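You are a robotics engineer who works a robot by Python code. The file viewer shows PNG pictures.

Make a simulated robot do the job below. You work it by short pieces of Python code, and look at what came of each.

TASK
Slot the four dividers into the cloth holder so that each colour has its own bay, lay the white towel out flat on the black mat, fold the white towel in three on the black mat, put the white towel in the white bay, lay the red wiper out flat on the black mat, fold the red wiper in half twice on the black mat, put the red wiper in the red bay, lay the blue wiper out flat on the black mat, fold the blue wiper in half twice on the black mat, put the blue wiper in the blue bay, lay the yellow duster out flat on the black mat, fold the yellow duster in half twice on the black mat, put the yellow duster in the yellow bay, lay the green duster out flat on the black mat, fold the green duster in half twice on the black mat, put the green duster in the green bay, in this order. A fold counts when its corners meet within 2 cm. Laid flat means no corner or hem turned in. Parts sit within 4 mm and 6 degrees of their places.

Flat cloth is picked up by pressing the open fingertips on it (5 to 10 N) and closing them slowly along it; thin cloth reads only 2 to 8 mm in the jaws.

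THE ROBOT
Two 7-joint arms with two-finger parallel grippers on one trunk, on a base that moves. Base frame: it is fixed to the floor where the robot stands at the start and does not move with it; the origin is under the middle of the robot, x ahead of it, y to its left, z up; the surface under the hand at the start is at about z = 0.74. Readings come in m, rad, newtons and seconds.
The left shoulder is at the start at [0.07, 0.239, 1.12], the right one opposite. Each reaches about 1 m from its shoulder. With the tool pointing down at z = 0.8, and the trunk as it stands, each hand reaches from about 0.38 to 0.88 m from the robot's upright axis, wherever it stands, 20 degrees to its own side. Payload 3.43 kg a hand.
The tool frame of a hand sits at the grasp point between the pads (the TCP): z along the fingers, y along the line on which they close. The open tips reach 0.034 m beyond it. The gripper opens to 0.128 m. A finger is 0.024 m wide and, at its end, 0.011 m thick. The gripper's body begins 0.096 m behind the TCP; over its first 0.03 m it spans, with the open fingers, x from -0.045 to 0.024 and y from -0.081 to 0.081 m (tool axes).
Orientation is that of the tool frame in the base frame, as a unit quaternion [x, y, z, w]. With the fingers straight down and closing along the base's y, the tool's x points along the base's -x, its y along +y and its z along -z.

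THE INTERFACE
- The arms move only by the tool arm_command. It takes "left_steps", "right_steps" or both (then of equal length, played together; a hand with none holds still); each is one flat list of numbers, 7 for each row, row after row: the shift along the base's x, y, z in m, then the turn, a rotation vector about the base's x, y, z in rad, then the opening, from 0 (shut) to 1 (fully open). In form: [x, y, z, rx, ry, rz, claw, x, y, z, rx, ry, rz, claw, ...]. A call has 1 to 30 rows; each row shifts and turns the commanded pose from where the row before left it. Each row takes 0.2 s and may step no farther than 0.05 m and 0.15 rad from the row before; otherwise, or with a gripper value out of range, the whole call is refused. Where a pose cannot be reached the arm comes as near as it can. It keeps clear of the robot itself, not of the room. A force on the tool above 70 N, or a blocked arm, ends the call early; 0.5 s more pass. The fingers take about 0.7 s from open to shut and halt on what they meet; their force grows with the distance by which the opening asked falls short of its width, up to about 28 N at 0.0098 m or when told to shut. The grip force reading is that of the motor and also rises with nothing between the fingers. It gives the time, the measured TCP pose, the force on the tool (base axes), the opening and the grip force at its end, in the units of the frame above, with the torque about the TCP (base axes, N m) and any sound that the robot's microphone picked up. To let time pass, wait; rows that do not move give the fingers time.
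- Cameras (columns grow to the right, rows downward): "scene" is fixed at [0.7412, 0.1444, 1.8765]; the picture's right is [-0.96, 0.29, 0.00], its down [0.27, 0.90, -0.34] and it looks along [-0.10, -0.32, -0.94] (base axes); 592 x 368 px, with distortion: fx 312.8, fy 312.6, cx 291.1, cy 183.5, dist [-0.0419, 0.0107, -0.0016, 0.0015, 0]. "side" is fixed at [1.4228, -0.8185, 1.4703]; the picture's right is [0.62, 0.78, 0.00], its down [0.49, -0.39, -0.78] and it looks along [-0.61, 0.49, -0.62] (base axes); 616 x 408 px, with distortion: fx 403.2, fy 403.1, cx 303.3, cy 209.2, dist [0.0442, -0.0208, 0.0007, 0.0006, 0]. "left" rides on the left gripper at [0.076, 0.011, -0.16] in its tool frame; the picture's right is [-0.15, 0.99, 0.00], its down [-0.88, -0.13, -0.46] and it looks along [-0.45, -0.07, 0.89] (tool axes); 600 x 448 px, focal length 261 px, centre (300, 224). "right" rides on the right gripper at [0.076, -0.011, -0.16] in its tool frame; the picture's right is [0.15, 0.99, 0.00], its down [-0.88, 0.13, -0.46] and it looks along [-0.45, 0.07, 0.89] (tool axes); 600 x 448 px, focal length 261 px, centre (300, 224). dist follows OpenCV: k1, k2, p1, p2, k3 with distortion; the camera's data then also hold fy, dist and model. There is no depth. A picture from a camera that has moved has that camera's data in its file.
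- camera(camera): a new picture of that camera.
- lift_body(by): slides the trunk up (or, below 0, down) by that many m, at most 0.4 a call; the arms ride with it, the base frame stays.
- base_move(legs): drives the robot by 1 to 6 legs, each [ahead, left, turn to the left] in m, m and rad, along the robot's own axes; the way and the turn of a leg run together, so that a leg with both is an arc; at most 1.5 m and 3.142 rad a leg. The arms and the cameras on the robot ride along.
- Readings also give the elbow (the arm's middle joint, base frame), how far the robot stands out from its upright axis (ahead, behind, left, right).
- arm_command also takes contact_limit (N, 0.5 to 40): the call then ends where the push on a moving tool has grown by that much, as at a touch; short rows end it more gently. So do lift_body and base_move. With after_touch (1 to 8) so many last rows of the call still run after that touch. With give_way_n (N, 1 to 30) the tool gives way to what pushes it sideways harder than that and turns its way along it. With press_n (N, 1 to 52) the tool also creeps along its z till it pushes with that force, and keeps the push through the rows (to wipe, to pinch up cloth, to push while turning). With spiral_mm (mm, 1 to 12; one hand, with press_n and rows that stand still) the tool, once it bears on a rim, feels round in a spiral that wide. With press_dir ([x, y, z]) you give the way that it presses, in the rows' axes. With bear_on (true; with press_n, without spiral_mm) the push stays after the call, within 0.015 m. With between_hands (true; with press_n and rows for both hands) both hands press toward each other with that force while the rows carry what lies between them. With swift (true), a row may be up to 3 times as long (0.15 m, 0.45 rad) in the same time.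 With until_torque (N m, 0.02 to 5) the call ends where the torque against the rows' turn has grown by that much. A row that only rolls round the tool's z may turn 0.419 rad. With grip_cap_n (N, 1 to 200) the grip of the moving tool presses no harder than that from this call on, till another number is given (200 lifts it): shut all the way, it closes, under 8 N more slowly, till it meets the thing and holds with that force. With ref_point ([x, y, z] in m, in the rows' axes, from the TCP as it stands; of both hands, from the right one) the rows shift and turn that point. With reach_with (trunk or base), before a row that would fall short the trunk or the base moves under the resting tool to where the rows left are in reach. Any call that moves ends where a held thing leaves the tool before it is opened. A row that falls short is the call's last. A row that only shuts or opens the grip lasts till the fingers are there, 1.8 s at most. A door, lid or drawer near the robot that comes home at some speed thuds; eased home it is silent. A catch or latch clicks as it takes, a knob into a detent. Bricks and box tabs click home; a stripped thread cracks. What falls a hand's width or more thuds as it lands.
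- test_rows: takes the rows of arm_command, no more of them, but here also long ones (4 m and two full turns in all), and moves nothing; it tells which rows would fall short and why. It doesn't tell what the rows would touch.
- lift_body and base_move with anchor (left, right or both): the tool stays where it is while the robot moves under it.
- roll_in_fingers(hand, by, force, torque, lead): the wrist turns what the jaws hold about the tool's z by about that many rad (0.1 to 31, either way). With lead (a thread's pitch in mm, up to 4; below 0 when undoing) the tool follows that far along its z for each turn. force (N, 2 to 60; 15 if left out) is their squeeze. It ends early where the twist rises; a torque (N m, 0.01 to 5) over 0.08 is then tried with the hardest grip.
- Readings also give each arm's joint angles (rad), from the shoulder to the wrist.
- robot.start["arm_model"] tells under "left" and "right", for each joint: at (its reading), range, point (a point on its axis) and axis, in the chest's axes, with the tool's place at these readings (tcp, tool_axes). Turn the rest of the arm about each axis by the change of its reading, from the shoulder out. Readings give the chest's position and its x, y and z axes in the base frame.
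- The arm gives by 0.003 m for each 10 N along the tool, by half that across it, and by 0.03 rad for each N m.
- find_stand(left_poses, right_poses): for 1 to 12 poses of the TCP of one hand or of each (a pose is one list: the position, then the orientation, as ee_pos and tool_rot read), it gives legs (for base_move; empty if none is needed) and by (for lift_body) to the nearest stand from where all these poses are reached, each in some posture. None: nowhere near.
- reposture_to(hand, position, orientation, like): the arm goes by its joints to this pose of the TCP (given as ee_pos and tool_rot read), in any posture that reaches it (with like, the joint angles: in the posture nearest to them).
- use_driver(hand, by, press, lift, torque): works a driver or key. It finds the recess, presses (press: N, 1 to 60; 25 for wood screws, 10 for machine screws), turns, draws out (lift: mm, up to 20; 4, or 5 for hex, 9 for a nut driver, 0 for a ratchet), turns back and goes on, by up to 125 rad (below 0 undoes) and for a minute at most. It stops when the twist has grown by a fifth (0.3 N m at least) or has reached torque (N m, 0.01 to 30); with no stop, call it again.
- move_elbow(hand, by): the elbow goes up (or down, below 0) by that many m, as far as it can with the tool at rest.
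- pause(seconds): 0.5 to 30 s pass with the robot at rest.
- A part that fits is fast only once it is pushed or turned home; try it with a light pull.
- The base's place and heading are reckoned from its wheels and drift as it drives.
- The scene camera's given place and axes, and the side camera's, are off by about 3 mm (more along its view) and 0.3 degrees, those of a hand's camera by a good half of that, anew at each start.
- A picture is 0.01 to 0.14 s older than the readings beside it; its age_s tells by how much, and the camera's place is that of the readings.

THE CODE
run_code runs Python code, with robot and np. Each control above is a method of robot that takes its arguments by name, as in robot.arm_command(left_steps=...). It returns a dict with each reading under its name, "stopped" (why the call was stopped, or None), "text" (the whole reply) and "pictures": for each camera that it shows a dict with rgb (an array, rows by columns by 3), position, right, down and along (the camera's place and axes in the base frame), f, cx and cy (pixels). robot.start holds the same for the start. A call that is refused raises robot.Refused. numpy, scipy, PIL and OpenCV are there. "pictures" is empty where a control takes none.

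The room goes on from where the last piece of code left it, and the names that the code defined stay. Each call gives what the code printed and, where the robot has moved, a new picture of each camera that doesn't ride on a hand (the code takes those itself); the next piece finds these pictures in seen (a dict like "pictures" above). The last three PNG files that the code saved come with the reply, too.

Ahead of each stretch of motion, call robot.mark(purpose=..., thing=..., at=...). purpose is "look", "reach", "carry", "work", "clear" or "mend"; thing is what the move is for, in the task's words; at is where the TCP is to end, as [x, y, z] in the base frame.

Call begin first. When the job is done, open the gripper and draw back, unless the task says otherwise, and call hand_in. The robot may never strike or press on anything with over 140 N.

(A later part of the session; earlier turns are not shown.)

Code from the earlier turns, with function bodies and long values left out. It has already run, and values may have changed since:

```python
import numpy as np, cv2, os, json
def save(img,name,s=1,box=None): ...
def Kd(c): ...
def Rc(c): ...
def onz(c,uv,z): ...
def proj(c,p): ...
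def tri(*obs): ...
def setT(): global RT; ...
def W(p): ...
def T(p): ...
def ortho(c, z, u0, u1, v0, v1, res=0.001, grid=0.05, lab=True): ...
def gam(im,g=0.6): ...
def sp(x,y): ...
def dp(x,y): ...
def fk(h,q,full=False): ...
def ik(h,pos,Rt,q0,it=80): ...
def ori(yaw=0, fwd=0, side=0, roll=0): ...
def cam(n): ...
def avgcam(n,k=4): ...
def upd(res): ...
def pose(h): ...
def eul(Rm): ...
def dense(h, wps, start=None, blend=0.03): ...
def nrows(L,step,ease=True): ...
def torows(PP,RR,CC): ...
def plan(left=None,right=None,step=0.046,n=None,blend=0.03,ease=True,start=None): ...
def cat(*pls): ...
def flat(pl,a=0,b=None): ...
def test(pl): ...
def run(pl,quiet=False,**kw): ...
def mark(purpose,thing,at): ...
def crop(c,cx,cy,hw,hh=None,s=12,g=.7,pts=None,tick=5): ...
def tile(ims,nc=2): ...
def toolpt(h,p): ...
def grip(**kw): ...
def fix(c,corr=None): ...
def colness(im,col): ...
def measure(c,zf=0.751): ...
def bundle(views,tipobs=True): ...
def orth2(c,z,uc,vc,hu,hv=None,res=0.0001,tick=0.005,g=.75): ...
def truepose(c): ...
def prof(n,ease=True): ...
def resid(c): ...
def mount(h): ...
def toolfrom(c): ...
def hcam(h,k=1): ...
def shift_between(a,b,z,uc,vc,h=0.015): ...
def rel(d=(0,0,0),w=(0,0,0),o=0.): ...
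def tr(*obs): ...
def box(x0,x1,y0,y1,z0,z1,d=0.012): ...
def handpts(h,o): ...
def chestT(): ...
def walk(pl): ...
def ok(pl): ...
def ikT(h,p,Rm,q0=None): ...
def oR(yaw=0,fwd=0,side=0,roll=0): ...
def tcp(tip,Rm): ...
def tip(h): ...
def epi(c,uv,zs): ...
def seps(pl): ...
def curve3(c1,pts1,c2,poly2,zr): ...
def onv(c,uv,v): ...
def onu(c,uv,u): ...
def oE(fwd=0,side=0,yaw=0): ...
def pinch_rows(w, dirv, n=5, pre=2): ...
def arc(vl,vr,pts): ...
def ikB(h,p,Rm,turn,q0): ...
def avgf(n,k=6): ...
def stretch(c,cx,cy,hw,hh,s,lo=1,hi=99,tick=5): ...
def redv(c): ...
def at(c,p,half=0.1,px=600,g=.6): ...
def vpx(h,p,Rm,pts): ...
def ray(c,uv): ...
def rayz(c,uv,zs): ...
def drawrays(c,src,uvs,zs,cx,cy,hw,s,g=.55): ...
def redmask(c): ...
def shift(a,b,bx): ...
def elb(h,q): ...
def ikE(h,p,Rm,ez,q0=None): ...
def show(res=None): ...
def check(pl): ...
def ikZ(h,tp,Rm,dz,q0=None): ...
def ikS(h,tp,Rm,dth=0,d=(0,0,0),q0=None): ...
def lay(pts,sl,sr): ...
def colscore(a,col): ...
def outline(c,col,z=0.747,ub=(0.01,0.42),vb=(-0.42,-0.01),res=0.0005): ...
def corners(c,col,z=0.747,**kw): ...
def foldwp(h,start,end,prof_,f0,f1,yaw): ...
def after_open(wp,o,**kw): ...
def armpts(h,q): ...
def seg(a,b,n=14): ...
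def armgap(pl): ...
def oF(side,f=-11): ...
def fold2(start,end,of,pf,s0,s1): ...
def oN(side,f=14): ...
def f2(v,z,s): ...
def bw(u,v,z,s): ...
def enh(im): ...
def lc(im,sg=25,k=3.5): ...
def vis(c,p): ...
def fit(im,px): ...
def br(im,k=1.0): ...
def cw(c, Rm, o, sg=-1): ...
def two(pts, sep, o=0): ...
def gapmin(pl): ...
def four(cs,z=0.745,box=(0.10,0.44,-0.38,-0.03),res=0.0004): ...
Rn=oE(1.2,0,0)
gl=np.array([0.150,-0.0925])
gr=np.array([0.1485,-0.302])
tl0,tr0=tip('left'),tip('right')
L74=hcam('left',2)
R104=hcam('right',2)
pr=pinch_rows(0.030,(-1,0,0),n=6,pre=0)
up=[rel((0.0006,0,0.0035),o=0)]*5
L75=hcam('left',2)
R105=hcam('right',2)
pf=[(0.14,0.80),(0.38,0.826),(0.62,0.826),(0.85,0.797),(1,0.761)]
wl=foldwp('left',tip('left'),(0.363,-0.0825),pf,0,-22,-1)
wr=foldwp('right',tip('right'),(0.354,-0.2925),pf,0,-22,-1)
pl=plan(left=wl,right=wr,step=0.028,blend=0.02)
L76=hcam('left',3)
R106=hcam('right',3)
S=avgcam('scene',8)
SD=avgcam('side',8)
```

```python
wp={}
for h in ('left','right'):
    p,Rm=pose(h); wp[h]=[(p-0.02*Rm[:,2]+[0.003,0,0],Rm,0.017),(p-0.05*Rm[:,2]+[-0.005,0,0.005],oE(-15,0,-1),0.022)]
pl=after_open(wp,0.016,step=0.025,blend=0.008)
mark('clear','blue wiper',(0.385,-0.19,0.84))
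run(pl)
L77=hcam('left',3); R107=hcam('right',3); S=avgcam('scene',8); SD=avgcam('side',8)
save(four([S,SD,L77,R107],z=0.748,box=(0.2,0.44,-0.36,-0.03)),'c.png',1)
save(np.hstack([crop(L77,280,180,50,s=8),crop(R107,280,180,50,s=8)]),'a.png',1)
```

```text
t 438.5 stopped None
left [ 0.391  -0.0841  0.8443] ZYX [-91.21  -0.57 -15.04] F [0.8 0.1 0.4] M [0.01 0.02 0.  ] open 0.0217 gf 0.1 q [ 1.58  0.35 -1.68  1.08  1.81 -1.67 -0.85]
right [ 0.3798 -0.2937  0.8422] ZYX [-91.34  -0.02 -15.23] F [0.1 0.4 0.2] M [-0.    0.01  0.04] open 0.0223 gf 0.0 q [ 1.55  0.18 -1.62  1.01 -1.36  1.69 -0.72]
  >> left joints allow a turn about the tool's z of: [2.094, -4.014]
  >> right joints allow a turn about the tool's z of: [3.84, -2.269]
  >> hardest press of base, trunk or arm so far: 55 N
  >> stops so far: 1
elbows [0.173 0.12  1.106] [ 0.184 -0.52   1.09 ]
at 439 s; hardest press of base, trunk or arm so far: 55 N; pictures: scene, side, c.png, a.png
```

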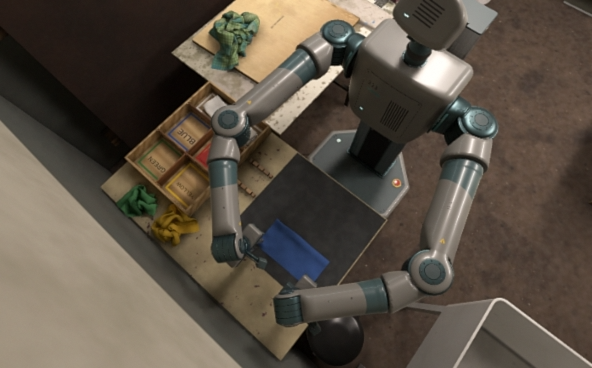

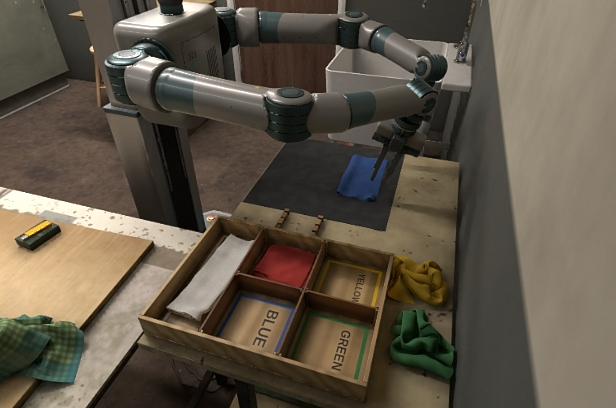

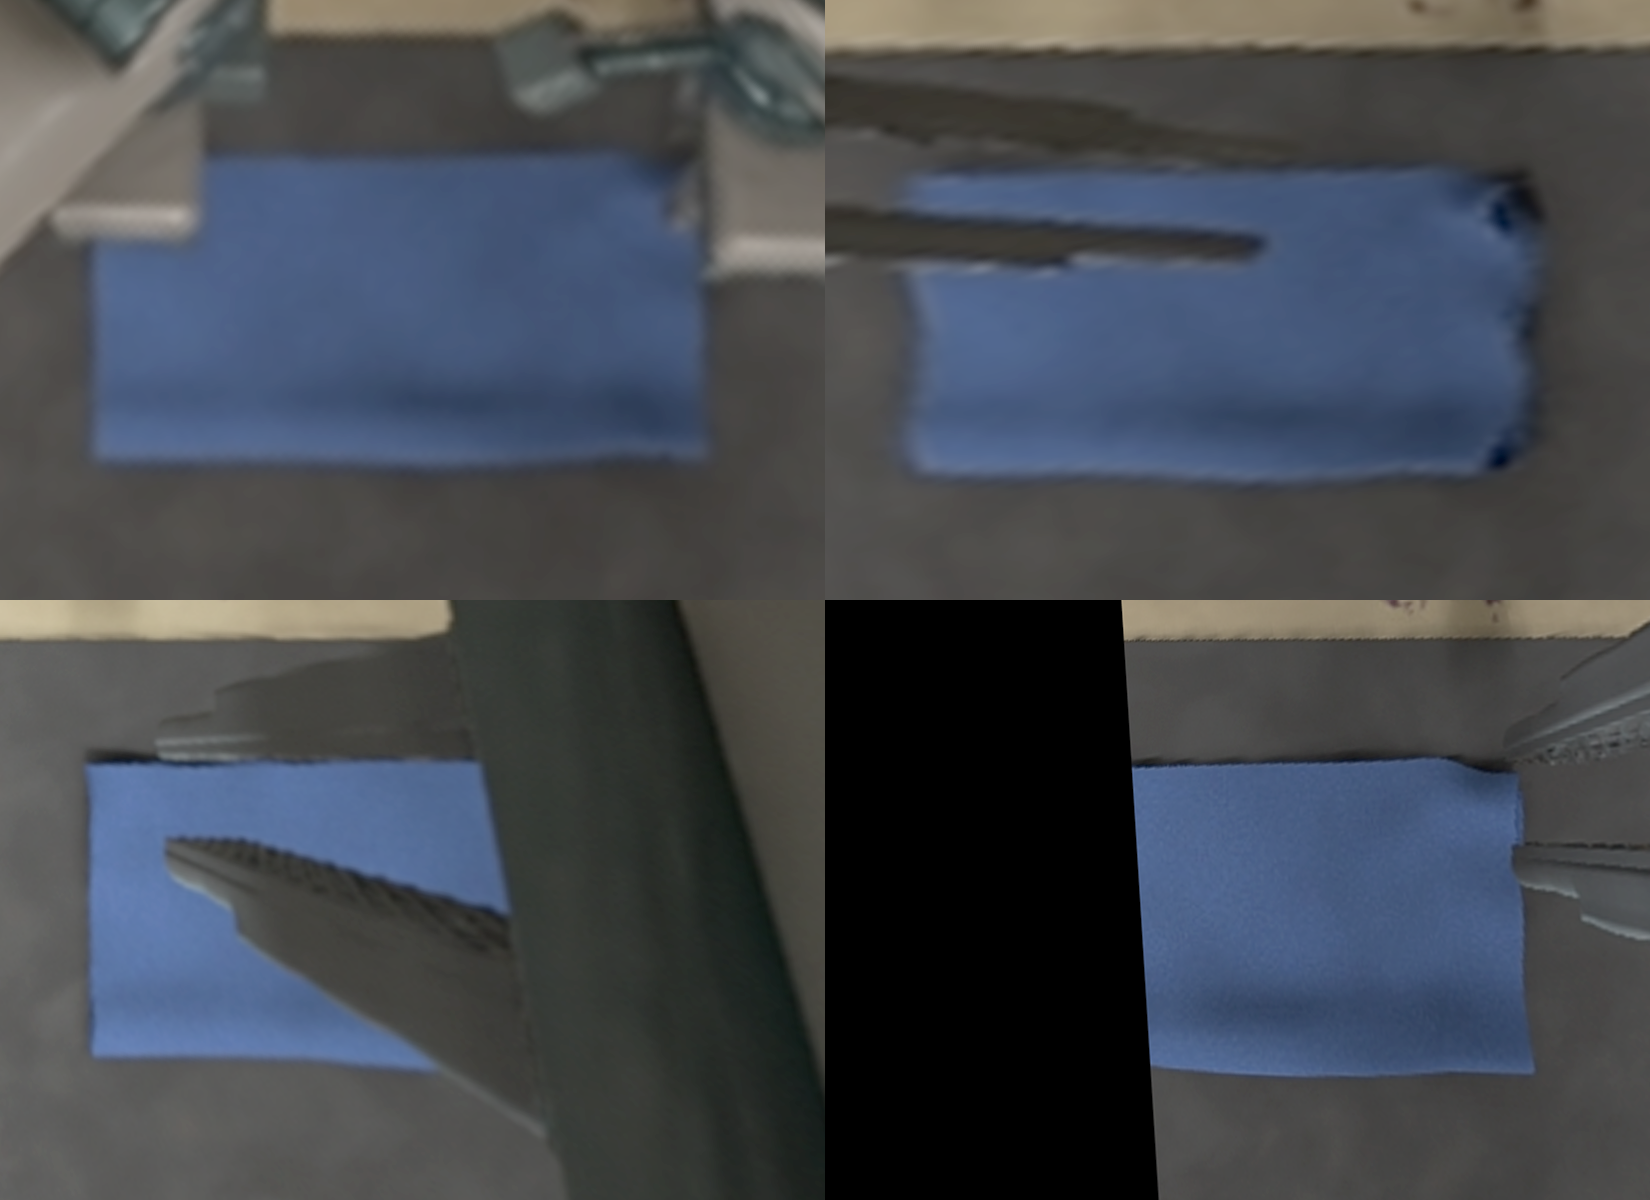

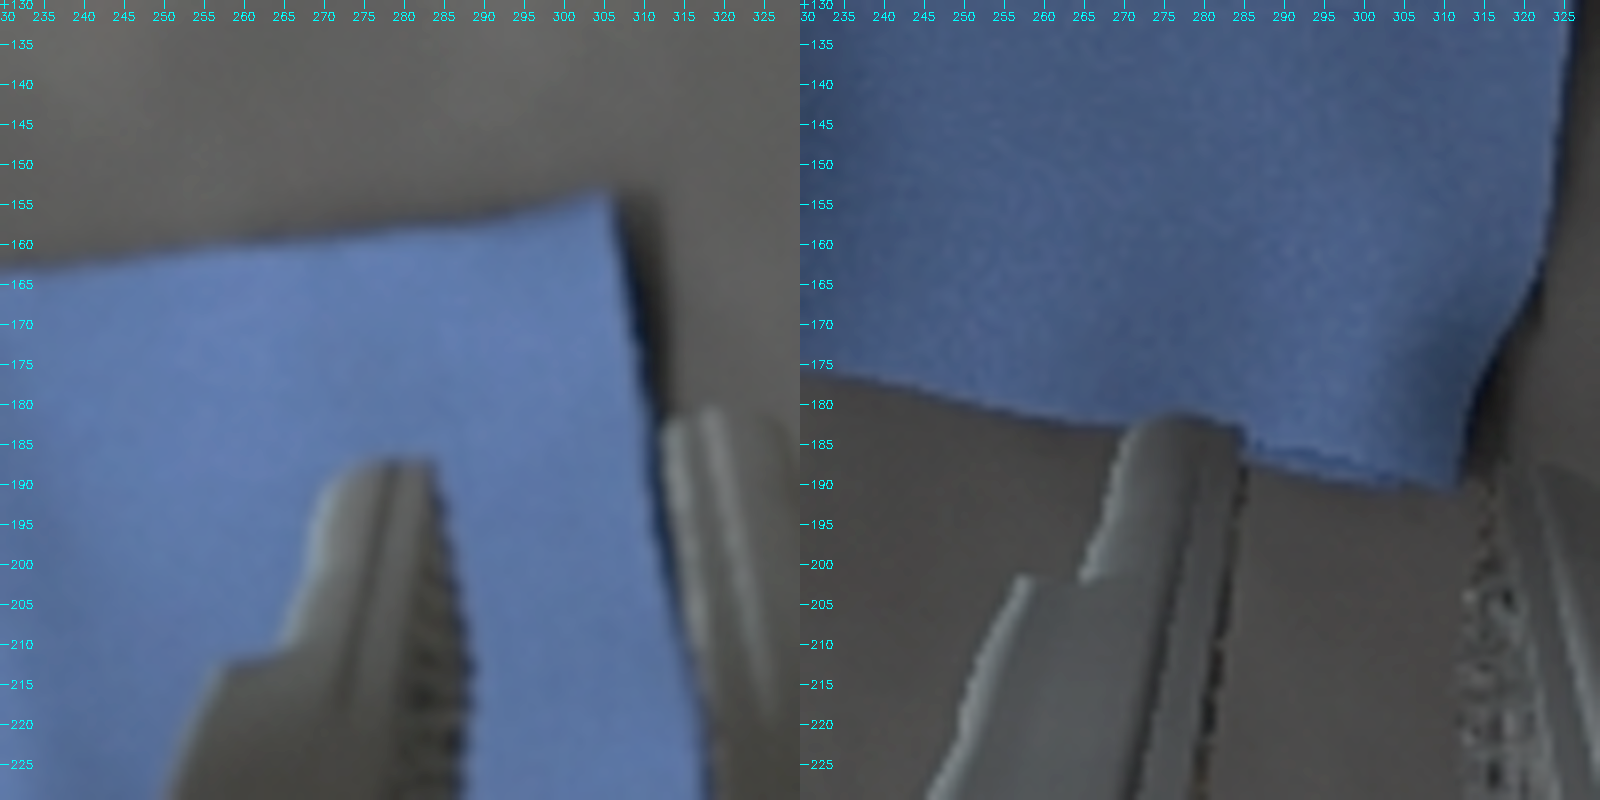

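```python
Rg=oR(0,0,-3)
wl=[(tcp((0.33,-0.01,0.85),oE(-5,-8,0)),oE(-5,-8,0),0.028),(tcp((0.22,0.07,0.86),oE(5,-8,0)),oE(5,-8,0),0.028)]
wr=[(tcp((0.35,-0.23,0.82),ori(0,-6,3,-120)),ori(0,-6,3,-120),0.029),(tcp((0.322,-0.10,0.80),ori(0,0,0,-170)),ori(0,0,0,-170),0.029),(tcp((0.316,-0.078,0.772),Rg),Rg,0.029)]
pl=plan(left=wl,right=wr,step=0.042)
print(armgap(pl),gapmin(pl))
if ok(pl) and gapmin(pl)>0.03:
    mark('reach','blue wiper',(0.316,-0.076,0.806))
    run(pl)
R108=hcam('right',3); save(R108['rgb'],'a.png',2); save(crop(R108,300,195,45,s=10),'b.png',1)
```

```text
[0.211 0.213 0.218 0.222 0.226 0.23  0.229 0.226 0.22  0.214 0.209 0.204 0.2   0.196 0.193 0.192] 0.03902401998485706
hands apart (0.039, 14) max u {'left': 0.516, 'right': 0.505} body z {'left': 0.915, 'right': 0.897} finger z {'left': 0.805, 'right': 0.77}
 | left elbow z>=1.10 margin (0.33, 6) q [ 1.67  1.1  -1.61  2.09  1.63 -1.42 -0.58] | right elbow z>=1.09 margin (0.22, 2) q [ 1.57 -0.18 -1.75  1.07 -1.51  1.46  1.24]
rows 15 | every row is in reach
t 442.0 stopped None
left [0.2167 0.0756 0.894 ] ZYX [-90.16  -7.76   4.98] F [-0.4 -0.6  0.4] M [-0.01 -0.02 -0.02] open 0.0266 gf 0.2 q [ 1.69  1.1  -1.64  2.1   1.63 -1.42 -0.56]
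right [ 0.3171 -0.0757  0.8061] ZYX [-179.8    -0.38    3.24] F [ 0.4 -0.4  0.3] M [ 0.   -0.01  0.02] open 0.0285 gf 0.0 q [ 1.58 -0.18 -1.76  1.08 -1.49  1.46  1.24]
  >> left joints allow a turn about the tool's z of: [2.443, -3.491]
  >> right joints allow a turn about the tool's z of: [1.745, -4.189]
  >> hardest press of base, trunk or arm so far: 55 N
  >> stops so far: 1
elbows [-0.016  0.37   1.124] [ 0.174 -0.368  1.096]
at 442 s; hardest press of base, trunk or arm so far: 55 N; pictures: scene, side, a.png, b.png
```

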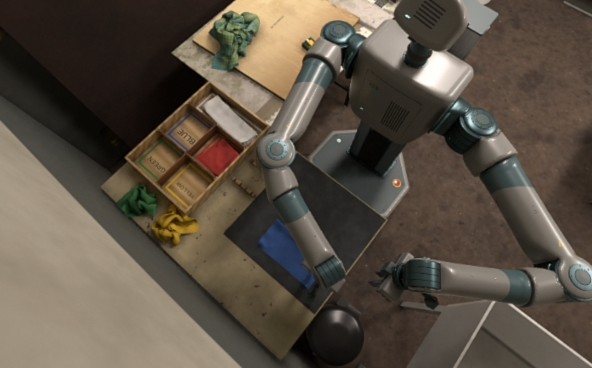

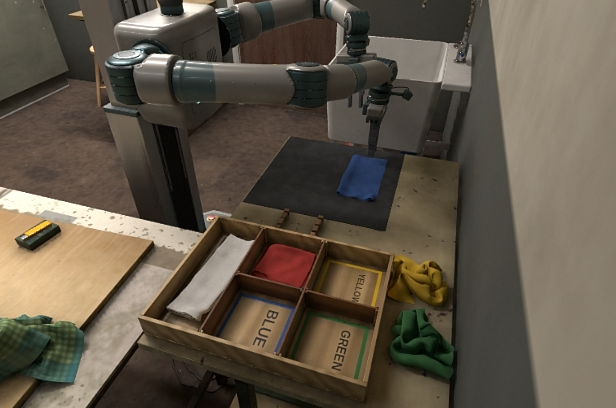

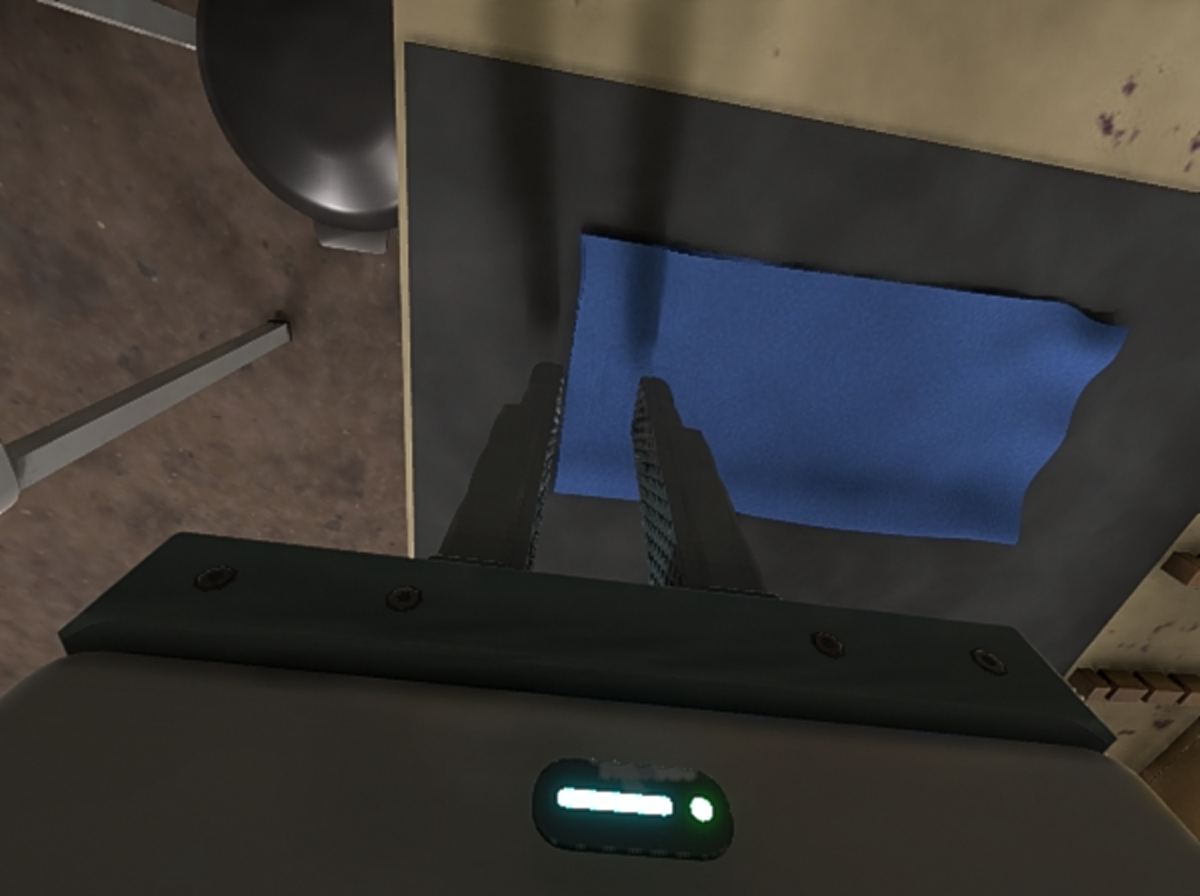

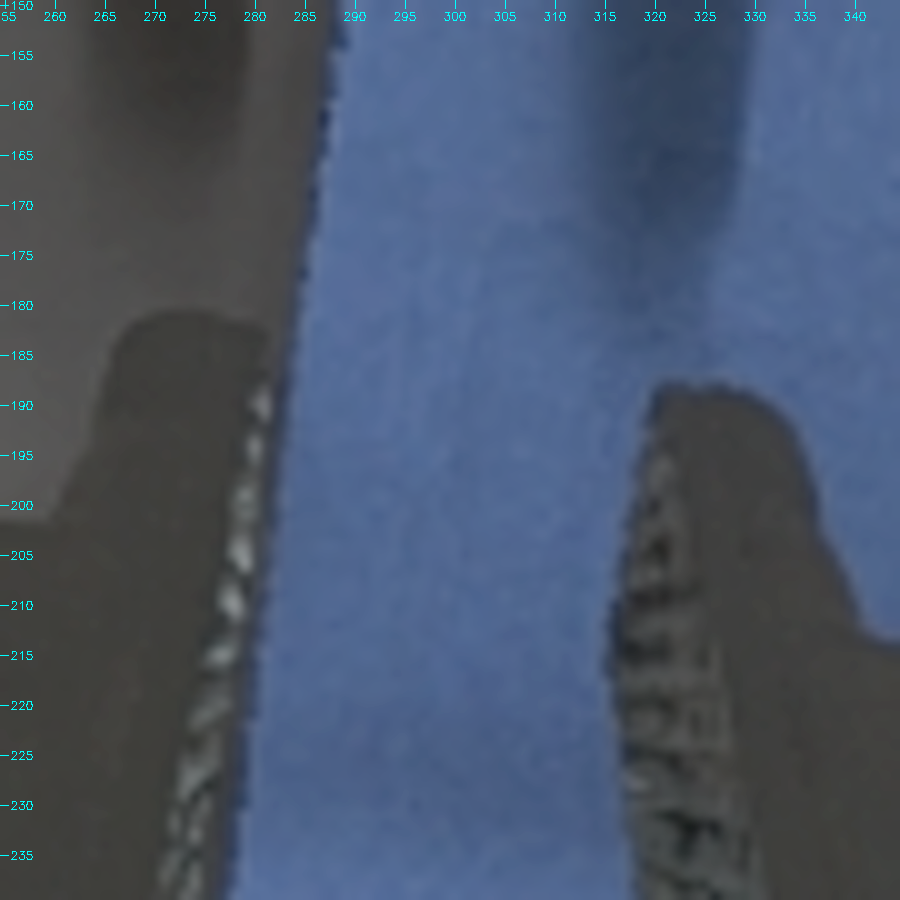

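```python
pp=[T(onz(fix(R108),uv,0.747)) for uv in ((291.5,116.5),(287,160),(284,182),(281,205),(277.5,246),(563,164),(508,271.5))]; print(pp)
um=(pp[0][0]+pp[4][0])/2; vh=pp[2][1]; print(um,vh)
Rg=oR(0,0,-3.2)
tg=np.array([um,vh+0.0045-0.0145,0.749])
mark('reach','blue wiper',(um,tg[1]+0.002,0.778))
run(plan(right=[(tcp(tg,Rg),Rg,0.029)],n=4),quiet=True)
r=run({'right':[rel(o=0.029)]*3},press_n=7); print(tip('right'))
R109=hcam('right',3); save(crop(R109,300,195,45,s=10),'b.png',1)
```

```text
[array([ 0.3712, -0.0653,  0.747 ]), array([ 0.3371, -0.0663,  0.747 ]), array([ 0.3177, -0.0663,  0.747 ]), array([ 0.2956, -0.0663,  0.747 ]), array([ 0.2511, -0.0682,  0.747 ]), array([ 0.3681, -0.3132,  0.747 ]), array([ 0.247 , -0.3285,  0.747 ])]
0.31116034611214055 -0.06626144607632162
t 444.0 stopped None
left [0.2173 0.0753 0.8937] ZYX [-90.26  -7.8    4.88] F [-0.8  0.2  0.7] M [ 0.03 -0.01  0.01] open 0.0266 gf 0.1 q [ 1.69  1.1  -1.64  2.1   1.64 -1.42 -0.56]
right [ 0.311  -0.0755  0.7773] ZYX [179.73  -0.02   2.87] F [1.6 0.6 2.5] M [ 0.06 -0.05  0.  ] open 0.0289 gf 0.8 q [ 1.54 -0.18 -1.78  1.09 -1.52  1.42  1.26]
  >> right joints allow a turn about the tool's z of: [1.745, -4.189]
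  >> hardest press of base, trunk or arm so far: 55 N
  >> stops so far: 1
elbows [-0.016  0.37   1.124] [ 0.173 -0.37   1.078]
[ 0.311  -0.0772  0.7433]
at 444 s; hardest press of base, trunk or arm so far: 55 N; pictures: scene, side, b.png
```

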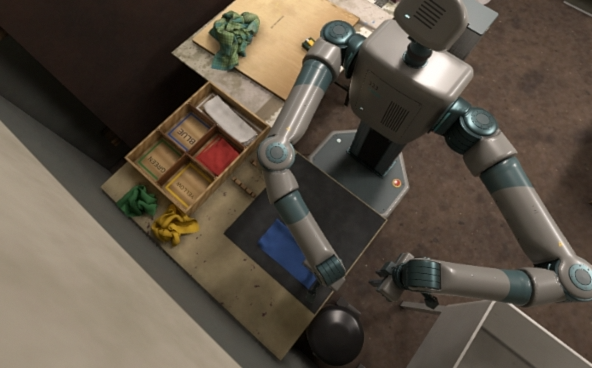

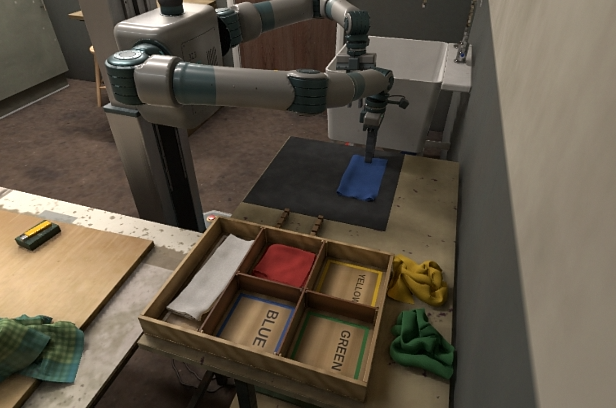

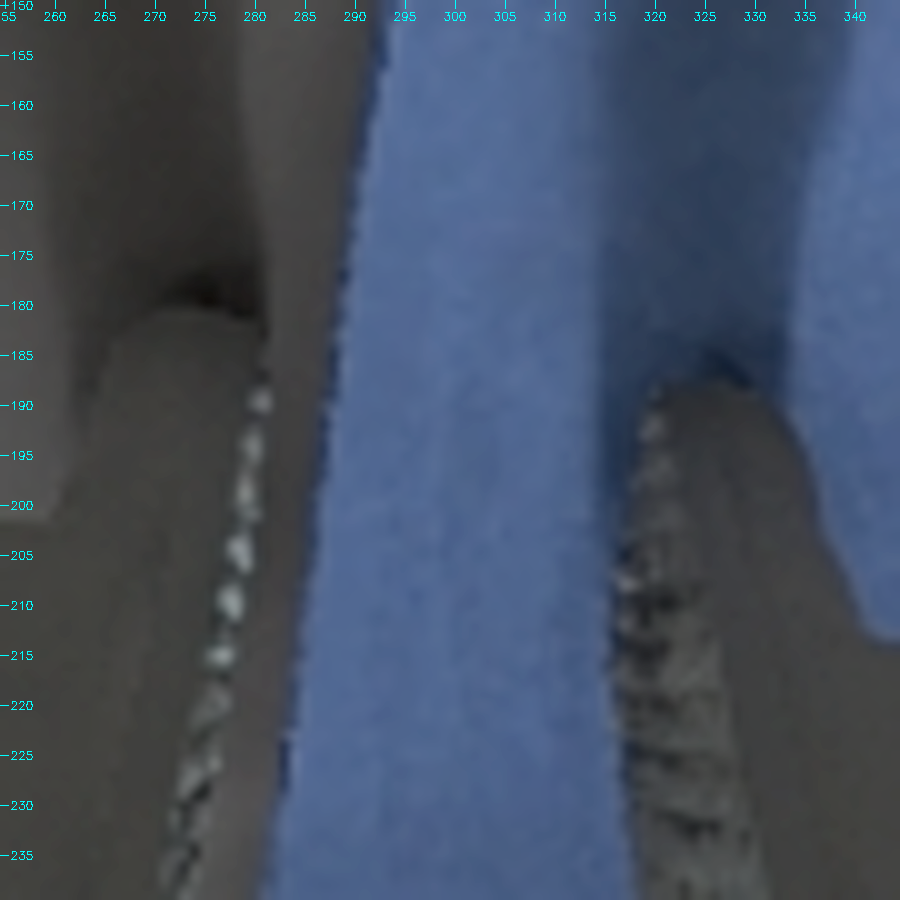

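```python
r=run({'right':pinch_rows(0.029,(0,1,0),n=6,pre=3)},press_n=7)
mark('work','blue wiper',(0.311,-0.066,0.795))
r=run({'right':[rel((0,-0.001,0.004),o=0)]*5}); print(tip('right'))
R110=hcam('right',3); SD=avgcam('side',6); save(R110['rgb'],'a.png',2); save(at(SD,(0.31,-0.12,0.75),0.1,800),'b.png',1)
```

```text
t 446.5 stopped None
left [0.217  0.0752 0.8936] ZYX [-90.26  -7.8    4.88] F [-0.2  0.  -0.8] M [-0.01 -0.02  0.  ] open 0.0266 gf 0.1 q [ 1.69  1.1  -1.64  2.1   1.64 -1.42 -0.56]
right [ 0.3115 -0.0638  0.7783] ZYX [179.74   0.24   4.02] F [-0.6 -4.  11.3] M [-0.26 -0.02  0.  ] open 0.0062 gf 22.5 q [ 1.54 -0.22 -1.78  1.03 -1.52  1.44  1.25]
  >> right joints allow a turn about the tool's z of: [1.745, -4.189]
  >> hardest press of base, trunk or arm so far: 55 N
  >> stops so far: 1
elbows [-0.016  0.37   1.124] [ 0.169 -0.354  1.079]
t 448.1 stopped None
left [0.2173 0.0754 0.8937] ZYX [-90.26  -7.8    4.88] F [ 0.8 -0.8  0. ] M [0.02 0.01 0.  ] open 0.0266 gf 0.1 q [ 1.69  1.1  -1.64  2.1   1.64 -1.42 -0.56]
right [ 0.3105 -0.0666  0.798 ] ZYX [179.73  -0.15   3.3 ] F [ 0.6 -1.  -0.5] M [ 0.   -0.01 -0.01] open 0.0018 gf 28.1 q [ 1.57 -0.2  -1.77  1.07 -1.5   1.45  1.26]
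  >> right joints allow a turn about the tool's z of: [1.745, -4.189]
  >> hardest press of base, trunk or arm so far: 55 N
  >> stops so far: 1
elbows [-0.016  0.37   1.124] [ 0.171 -0.358  1.089]
[ 0.3104 -0.0686  0.7641]
at 448 s; hardest press of base, trunk or arm so far: 55 N; pictures: scene, side, a.png, b.png
```

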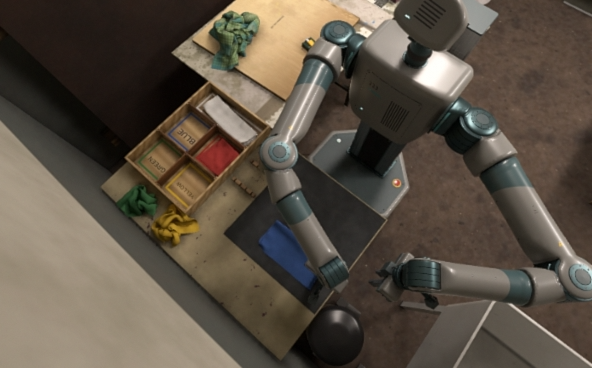

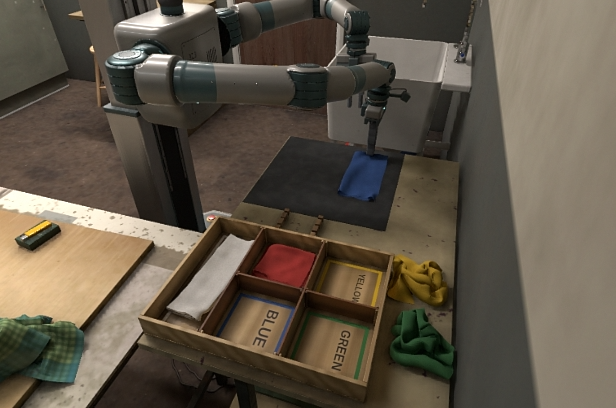

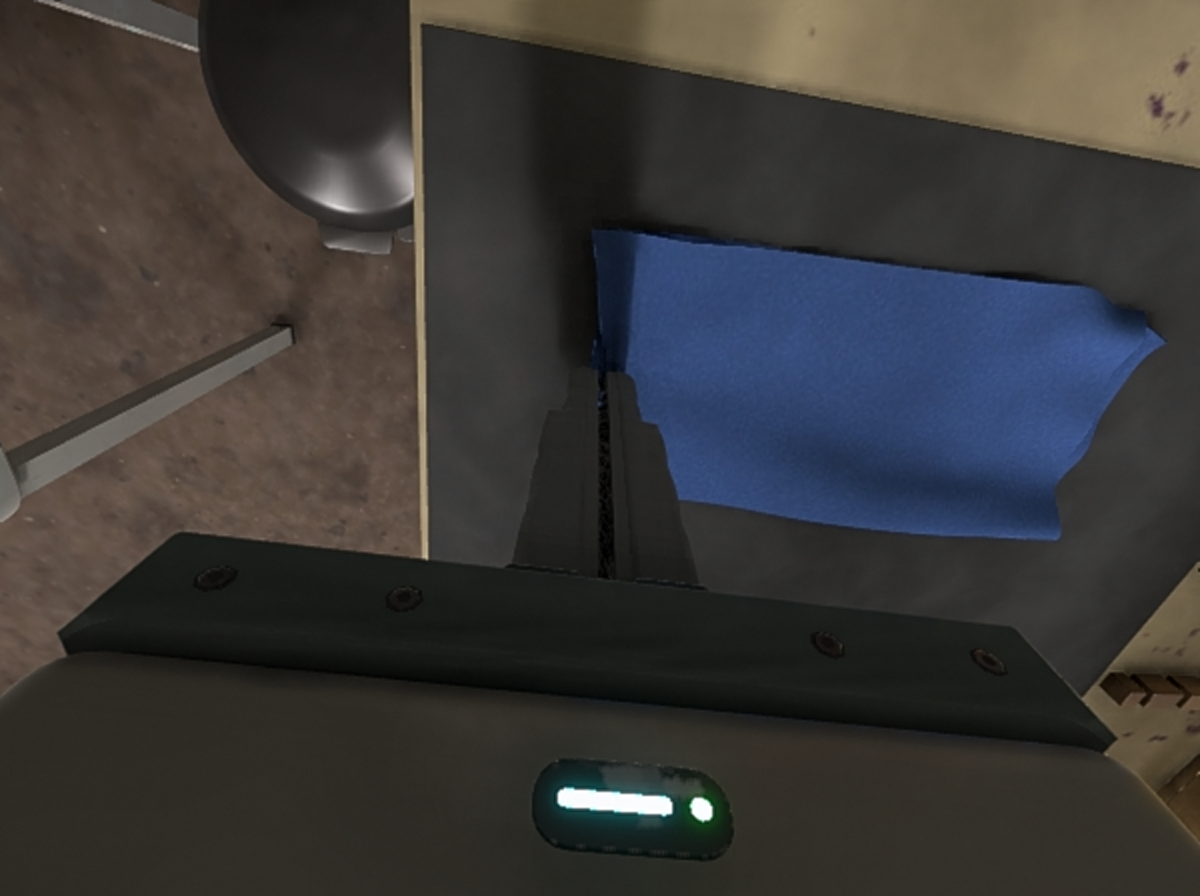

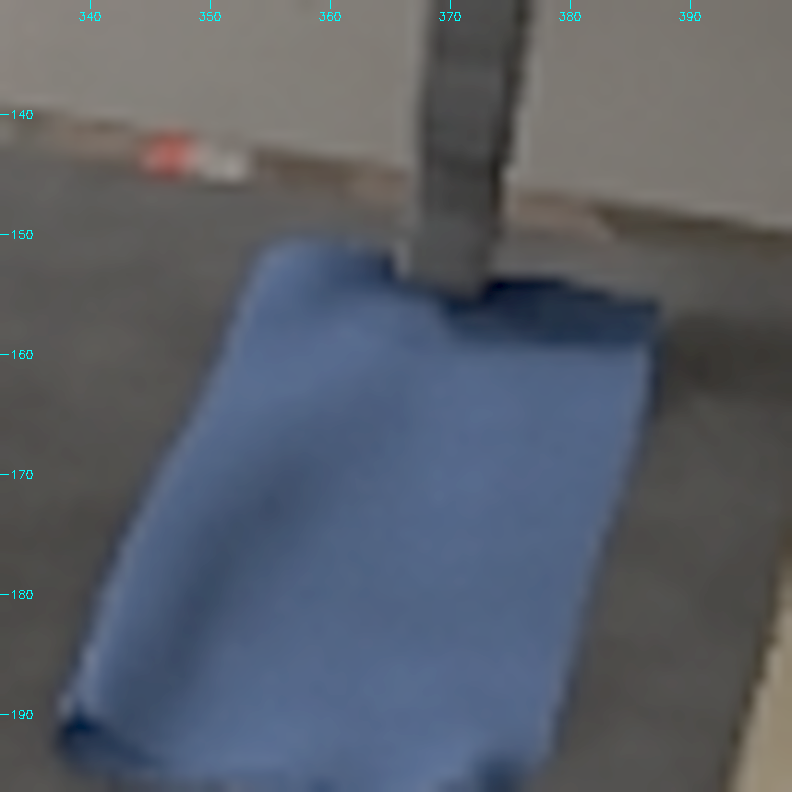

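```python
save(np.hstack([crop(R110,303,170,25,s=17),crop(R110,560,175,35,s=12)[:850]]) if False else crop(R110,303,160,50,s=14),'a.png',1)
save(crop(R110,555,185,50,s=12),'b.png',1)
print([T(onz(fix(R110),uv,0.748)) for uv in ((572.5,157),(582,171),(529,269),(296.5,115))])
L78=hcam('left',3); save(L78['rgb'],'c.png',2)
```

```text
[array([ 0.371 , -0.2965,  0.748 ]), array([ 0.3609, -0.3134,  0.748 ]), array([ 0.2551, -0.3264,  0.748 ]), array([ 0.3707, -0.0596,  0.748 ])]
at 448 s; hardest press of base, trunk or arm so far: 55 N; pictures: a.png, b.png, c.png
```

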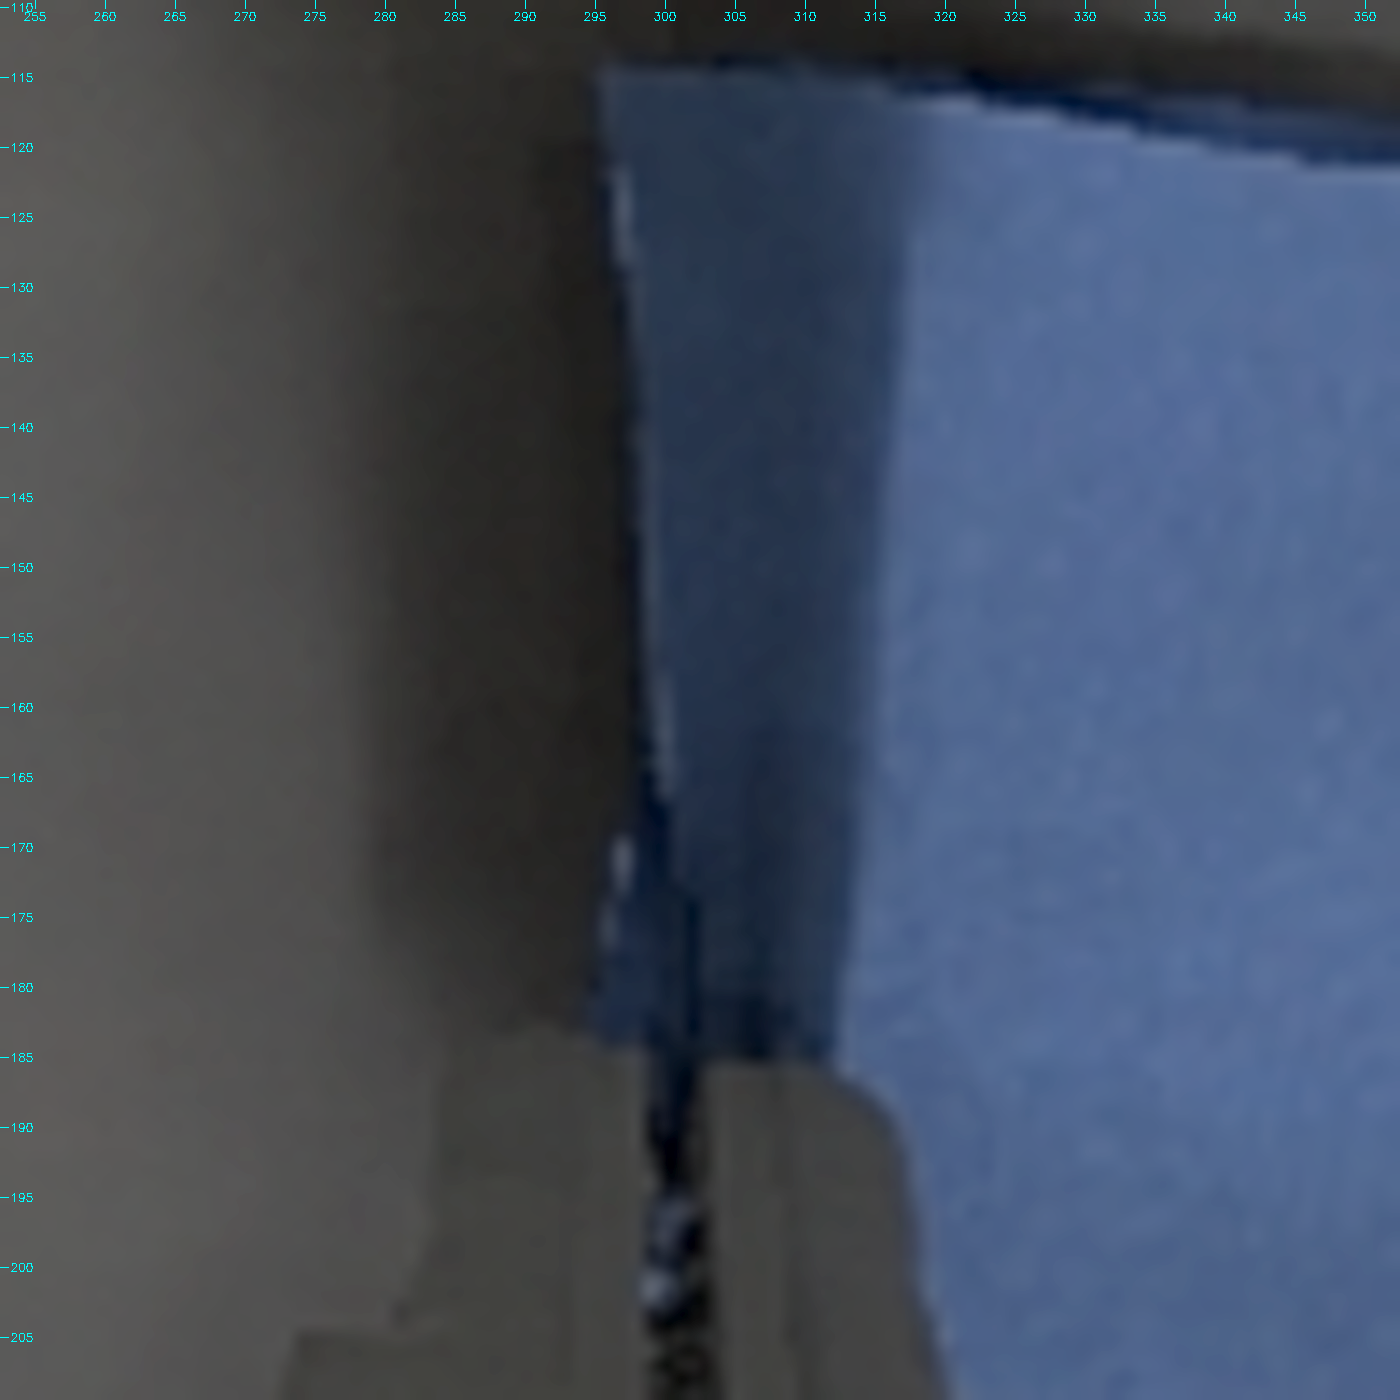

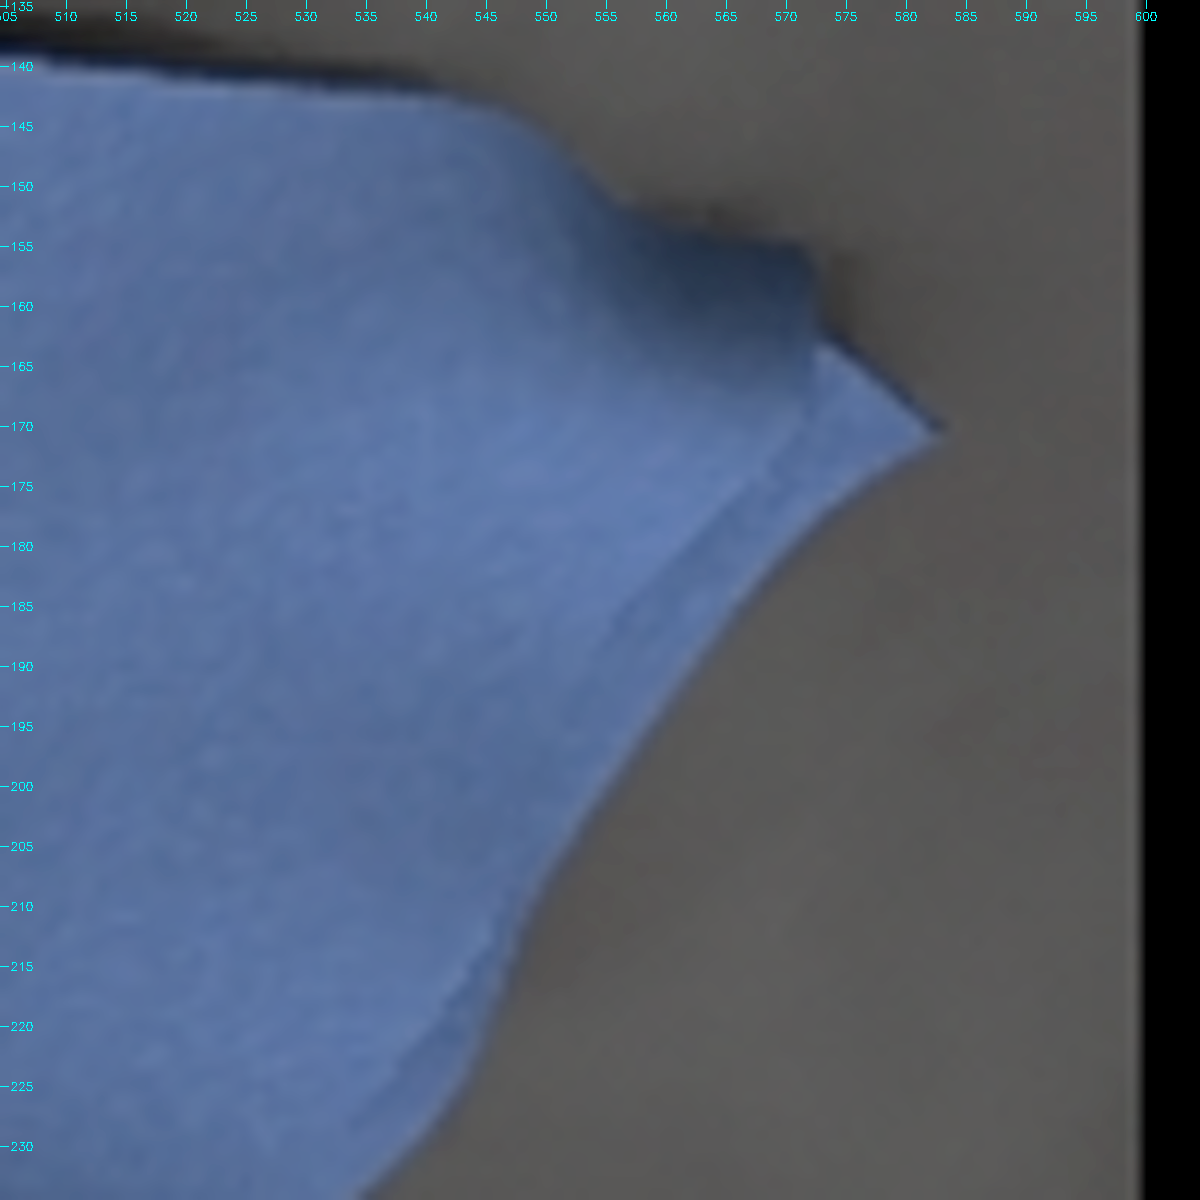

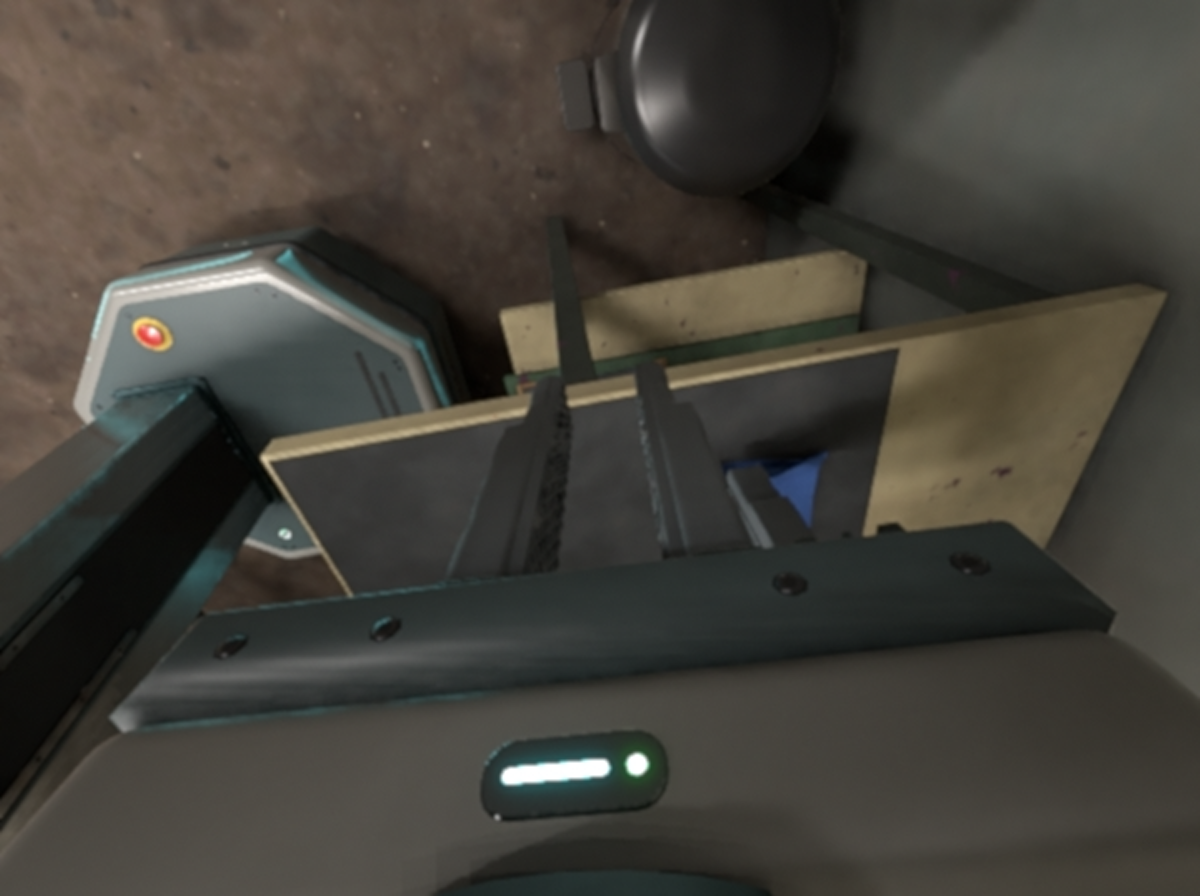

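```python
L78=hcam('left',12)
pts=[(0.31,-0.0686,0.764),(0.34,-0.062,0.744),(0.37,-0.062,0.744),(0.32,-0.062,0.744),(0.30,-0.062,0.744)]
print([proj(fix(L78),W(p)).round(1) for p in pts])
save(crop(L78,388,240,32,s=24,g=0.55),'a.png',1)
for z in (0.744,0.752,0.76): print(z,[T(onz(fix(R110),uv,z)) for uv in ((295,182),(297,169),(300,165),(297,125))])
```

```text
[array([370.2, 240.5]), array([386.2, 224.9]), array([406.5, 221.2]), array([372.6, 227.3]), array([359. , 229.7])]
0.744 [array([ 0.3181, -0.066 ,  0.744 ]), array([ 0.3294, -0.0661,  0.744 ]), array([ 0.3331, -0.068 ,  0.744 ]), array([ 0.3634, -0.0612,  0.744 ])]
0.752 [array([ 0.3208, -0.0652,  0.752 ]), array([ 0.3316, -0.0653,  0.752 ]), array([ 0.3351, -0.0672,  0.752 ]), array([ 0.3643, -0.0607,  0.752 ])]
0.76 [array([ 0.3234, -0.0645,  0.76  ]), array([ 0.3339, -0.0646,  0.76  ]), array([ 0.3372, -0.0664,  0.76  ]), array([ 0.3652, -0.0601,  0.76  ])]
at 448 s; hardest press of base, trunk or arm so far: 55 N; pictures: a.png
```

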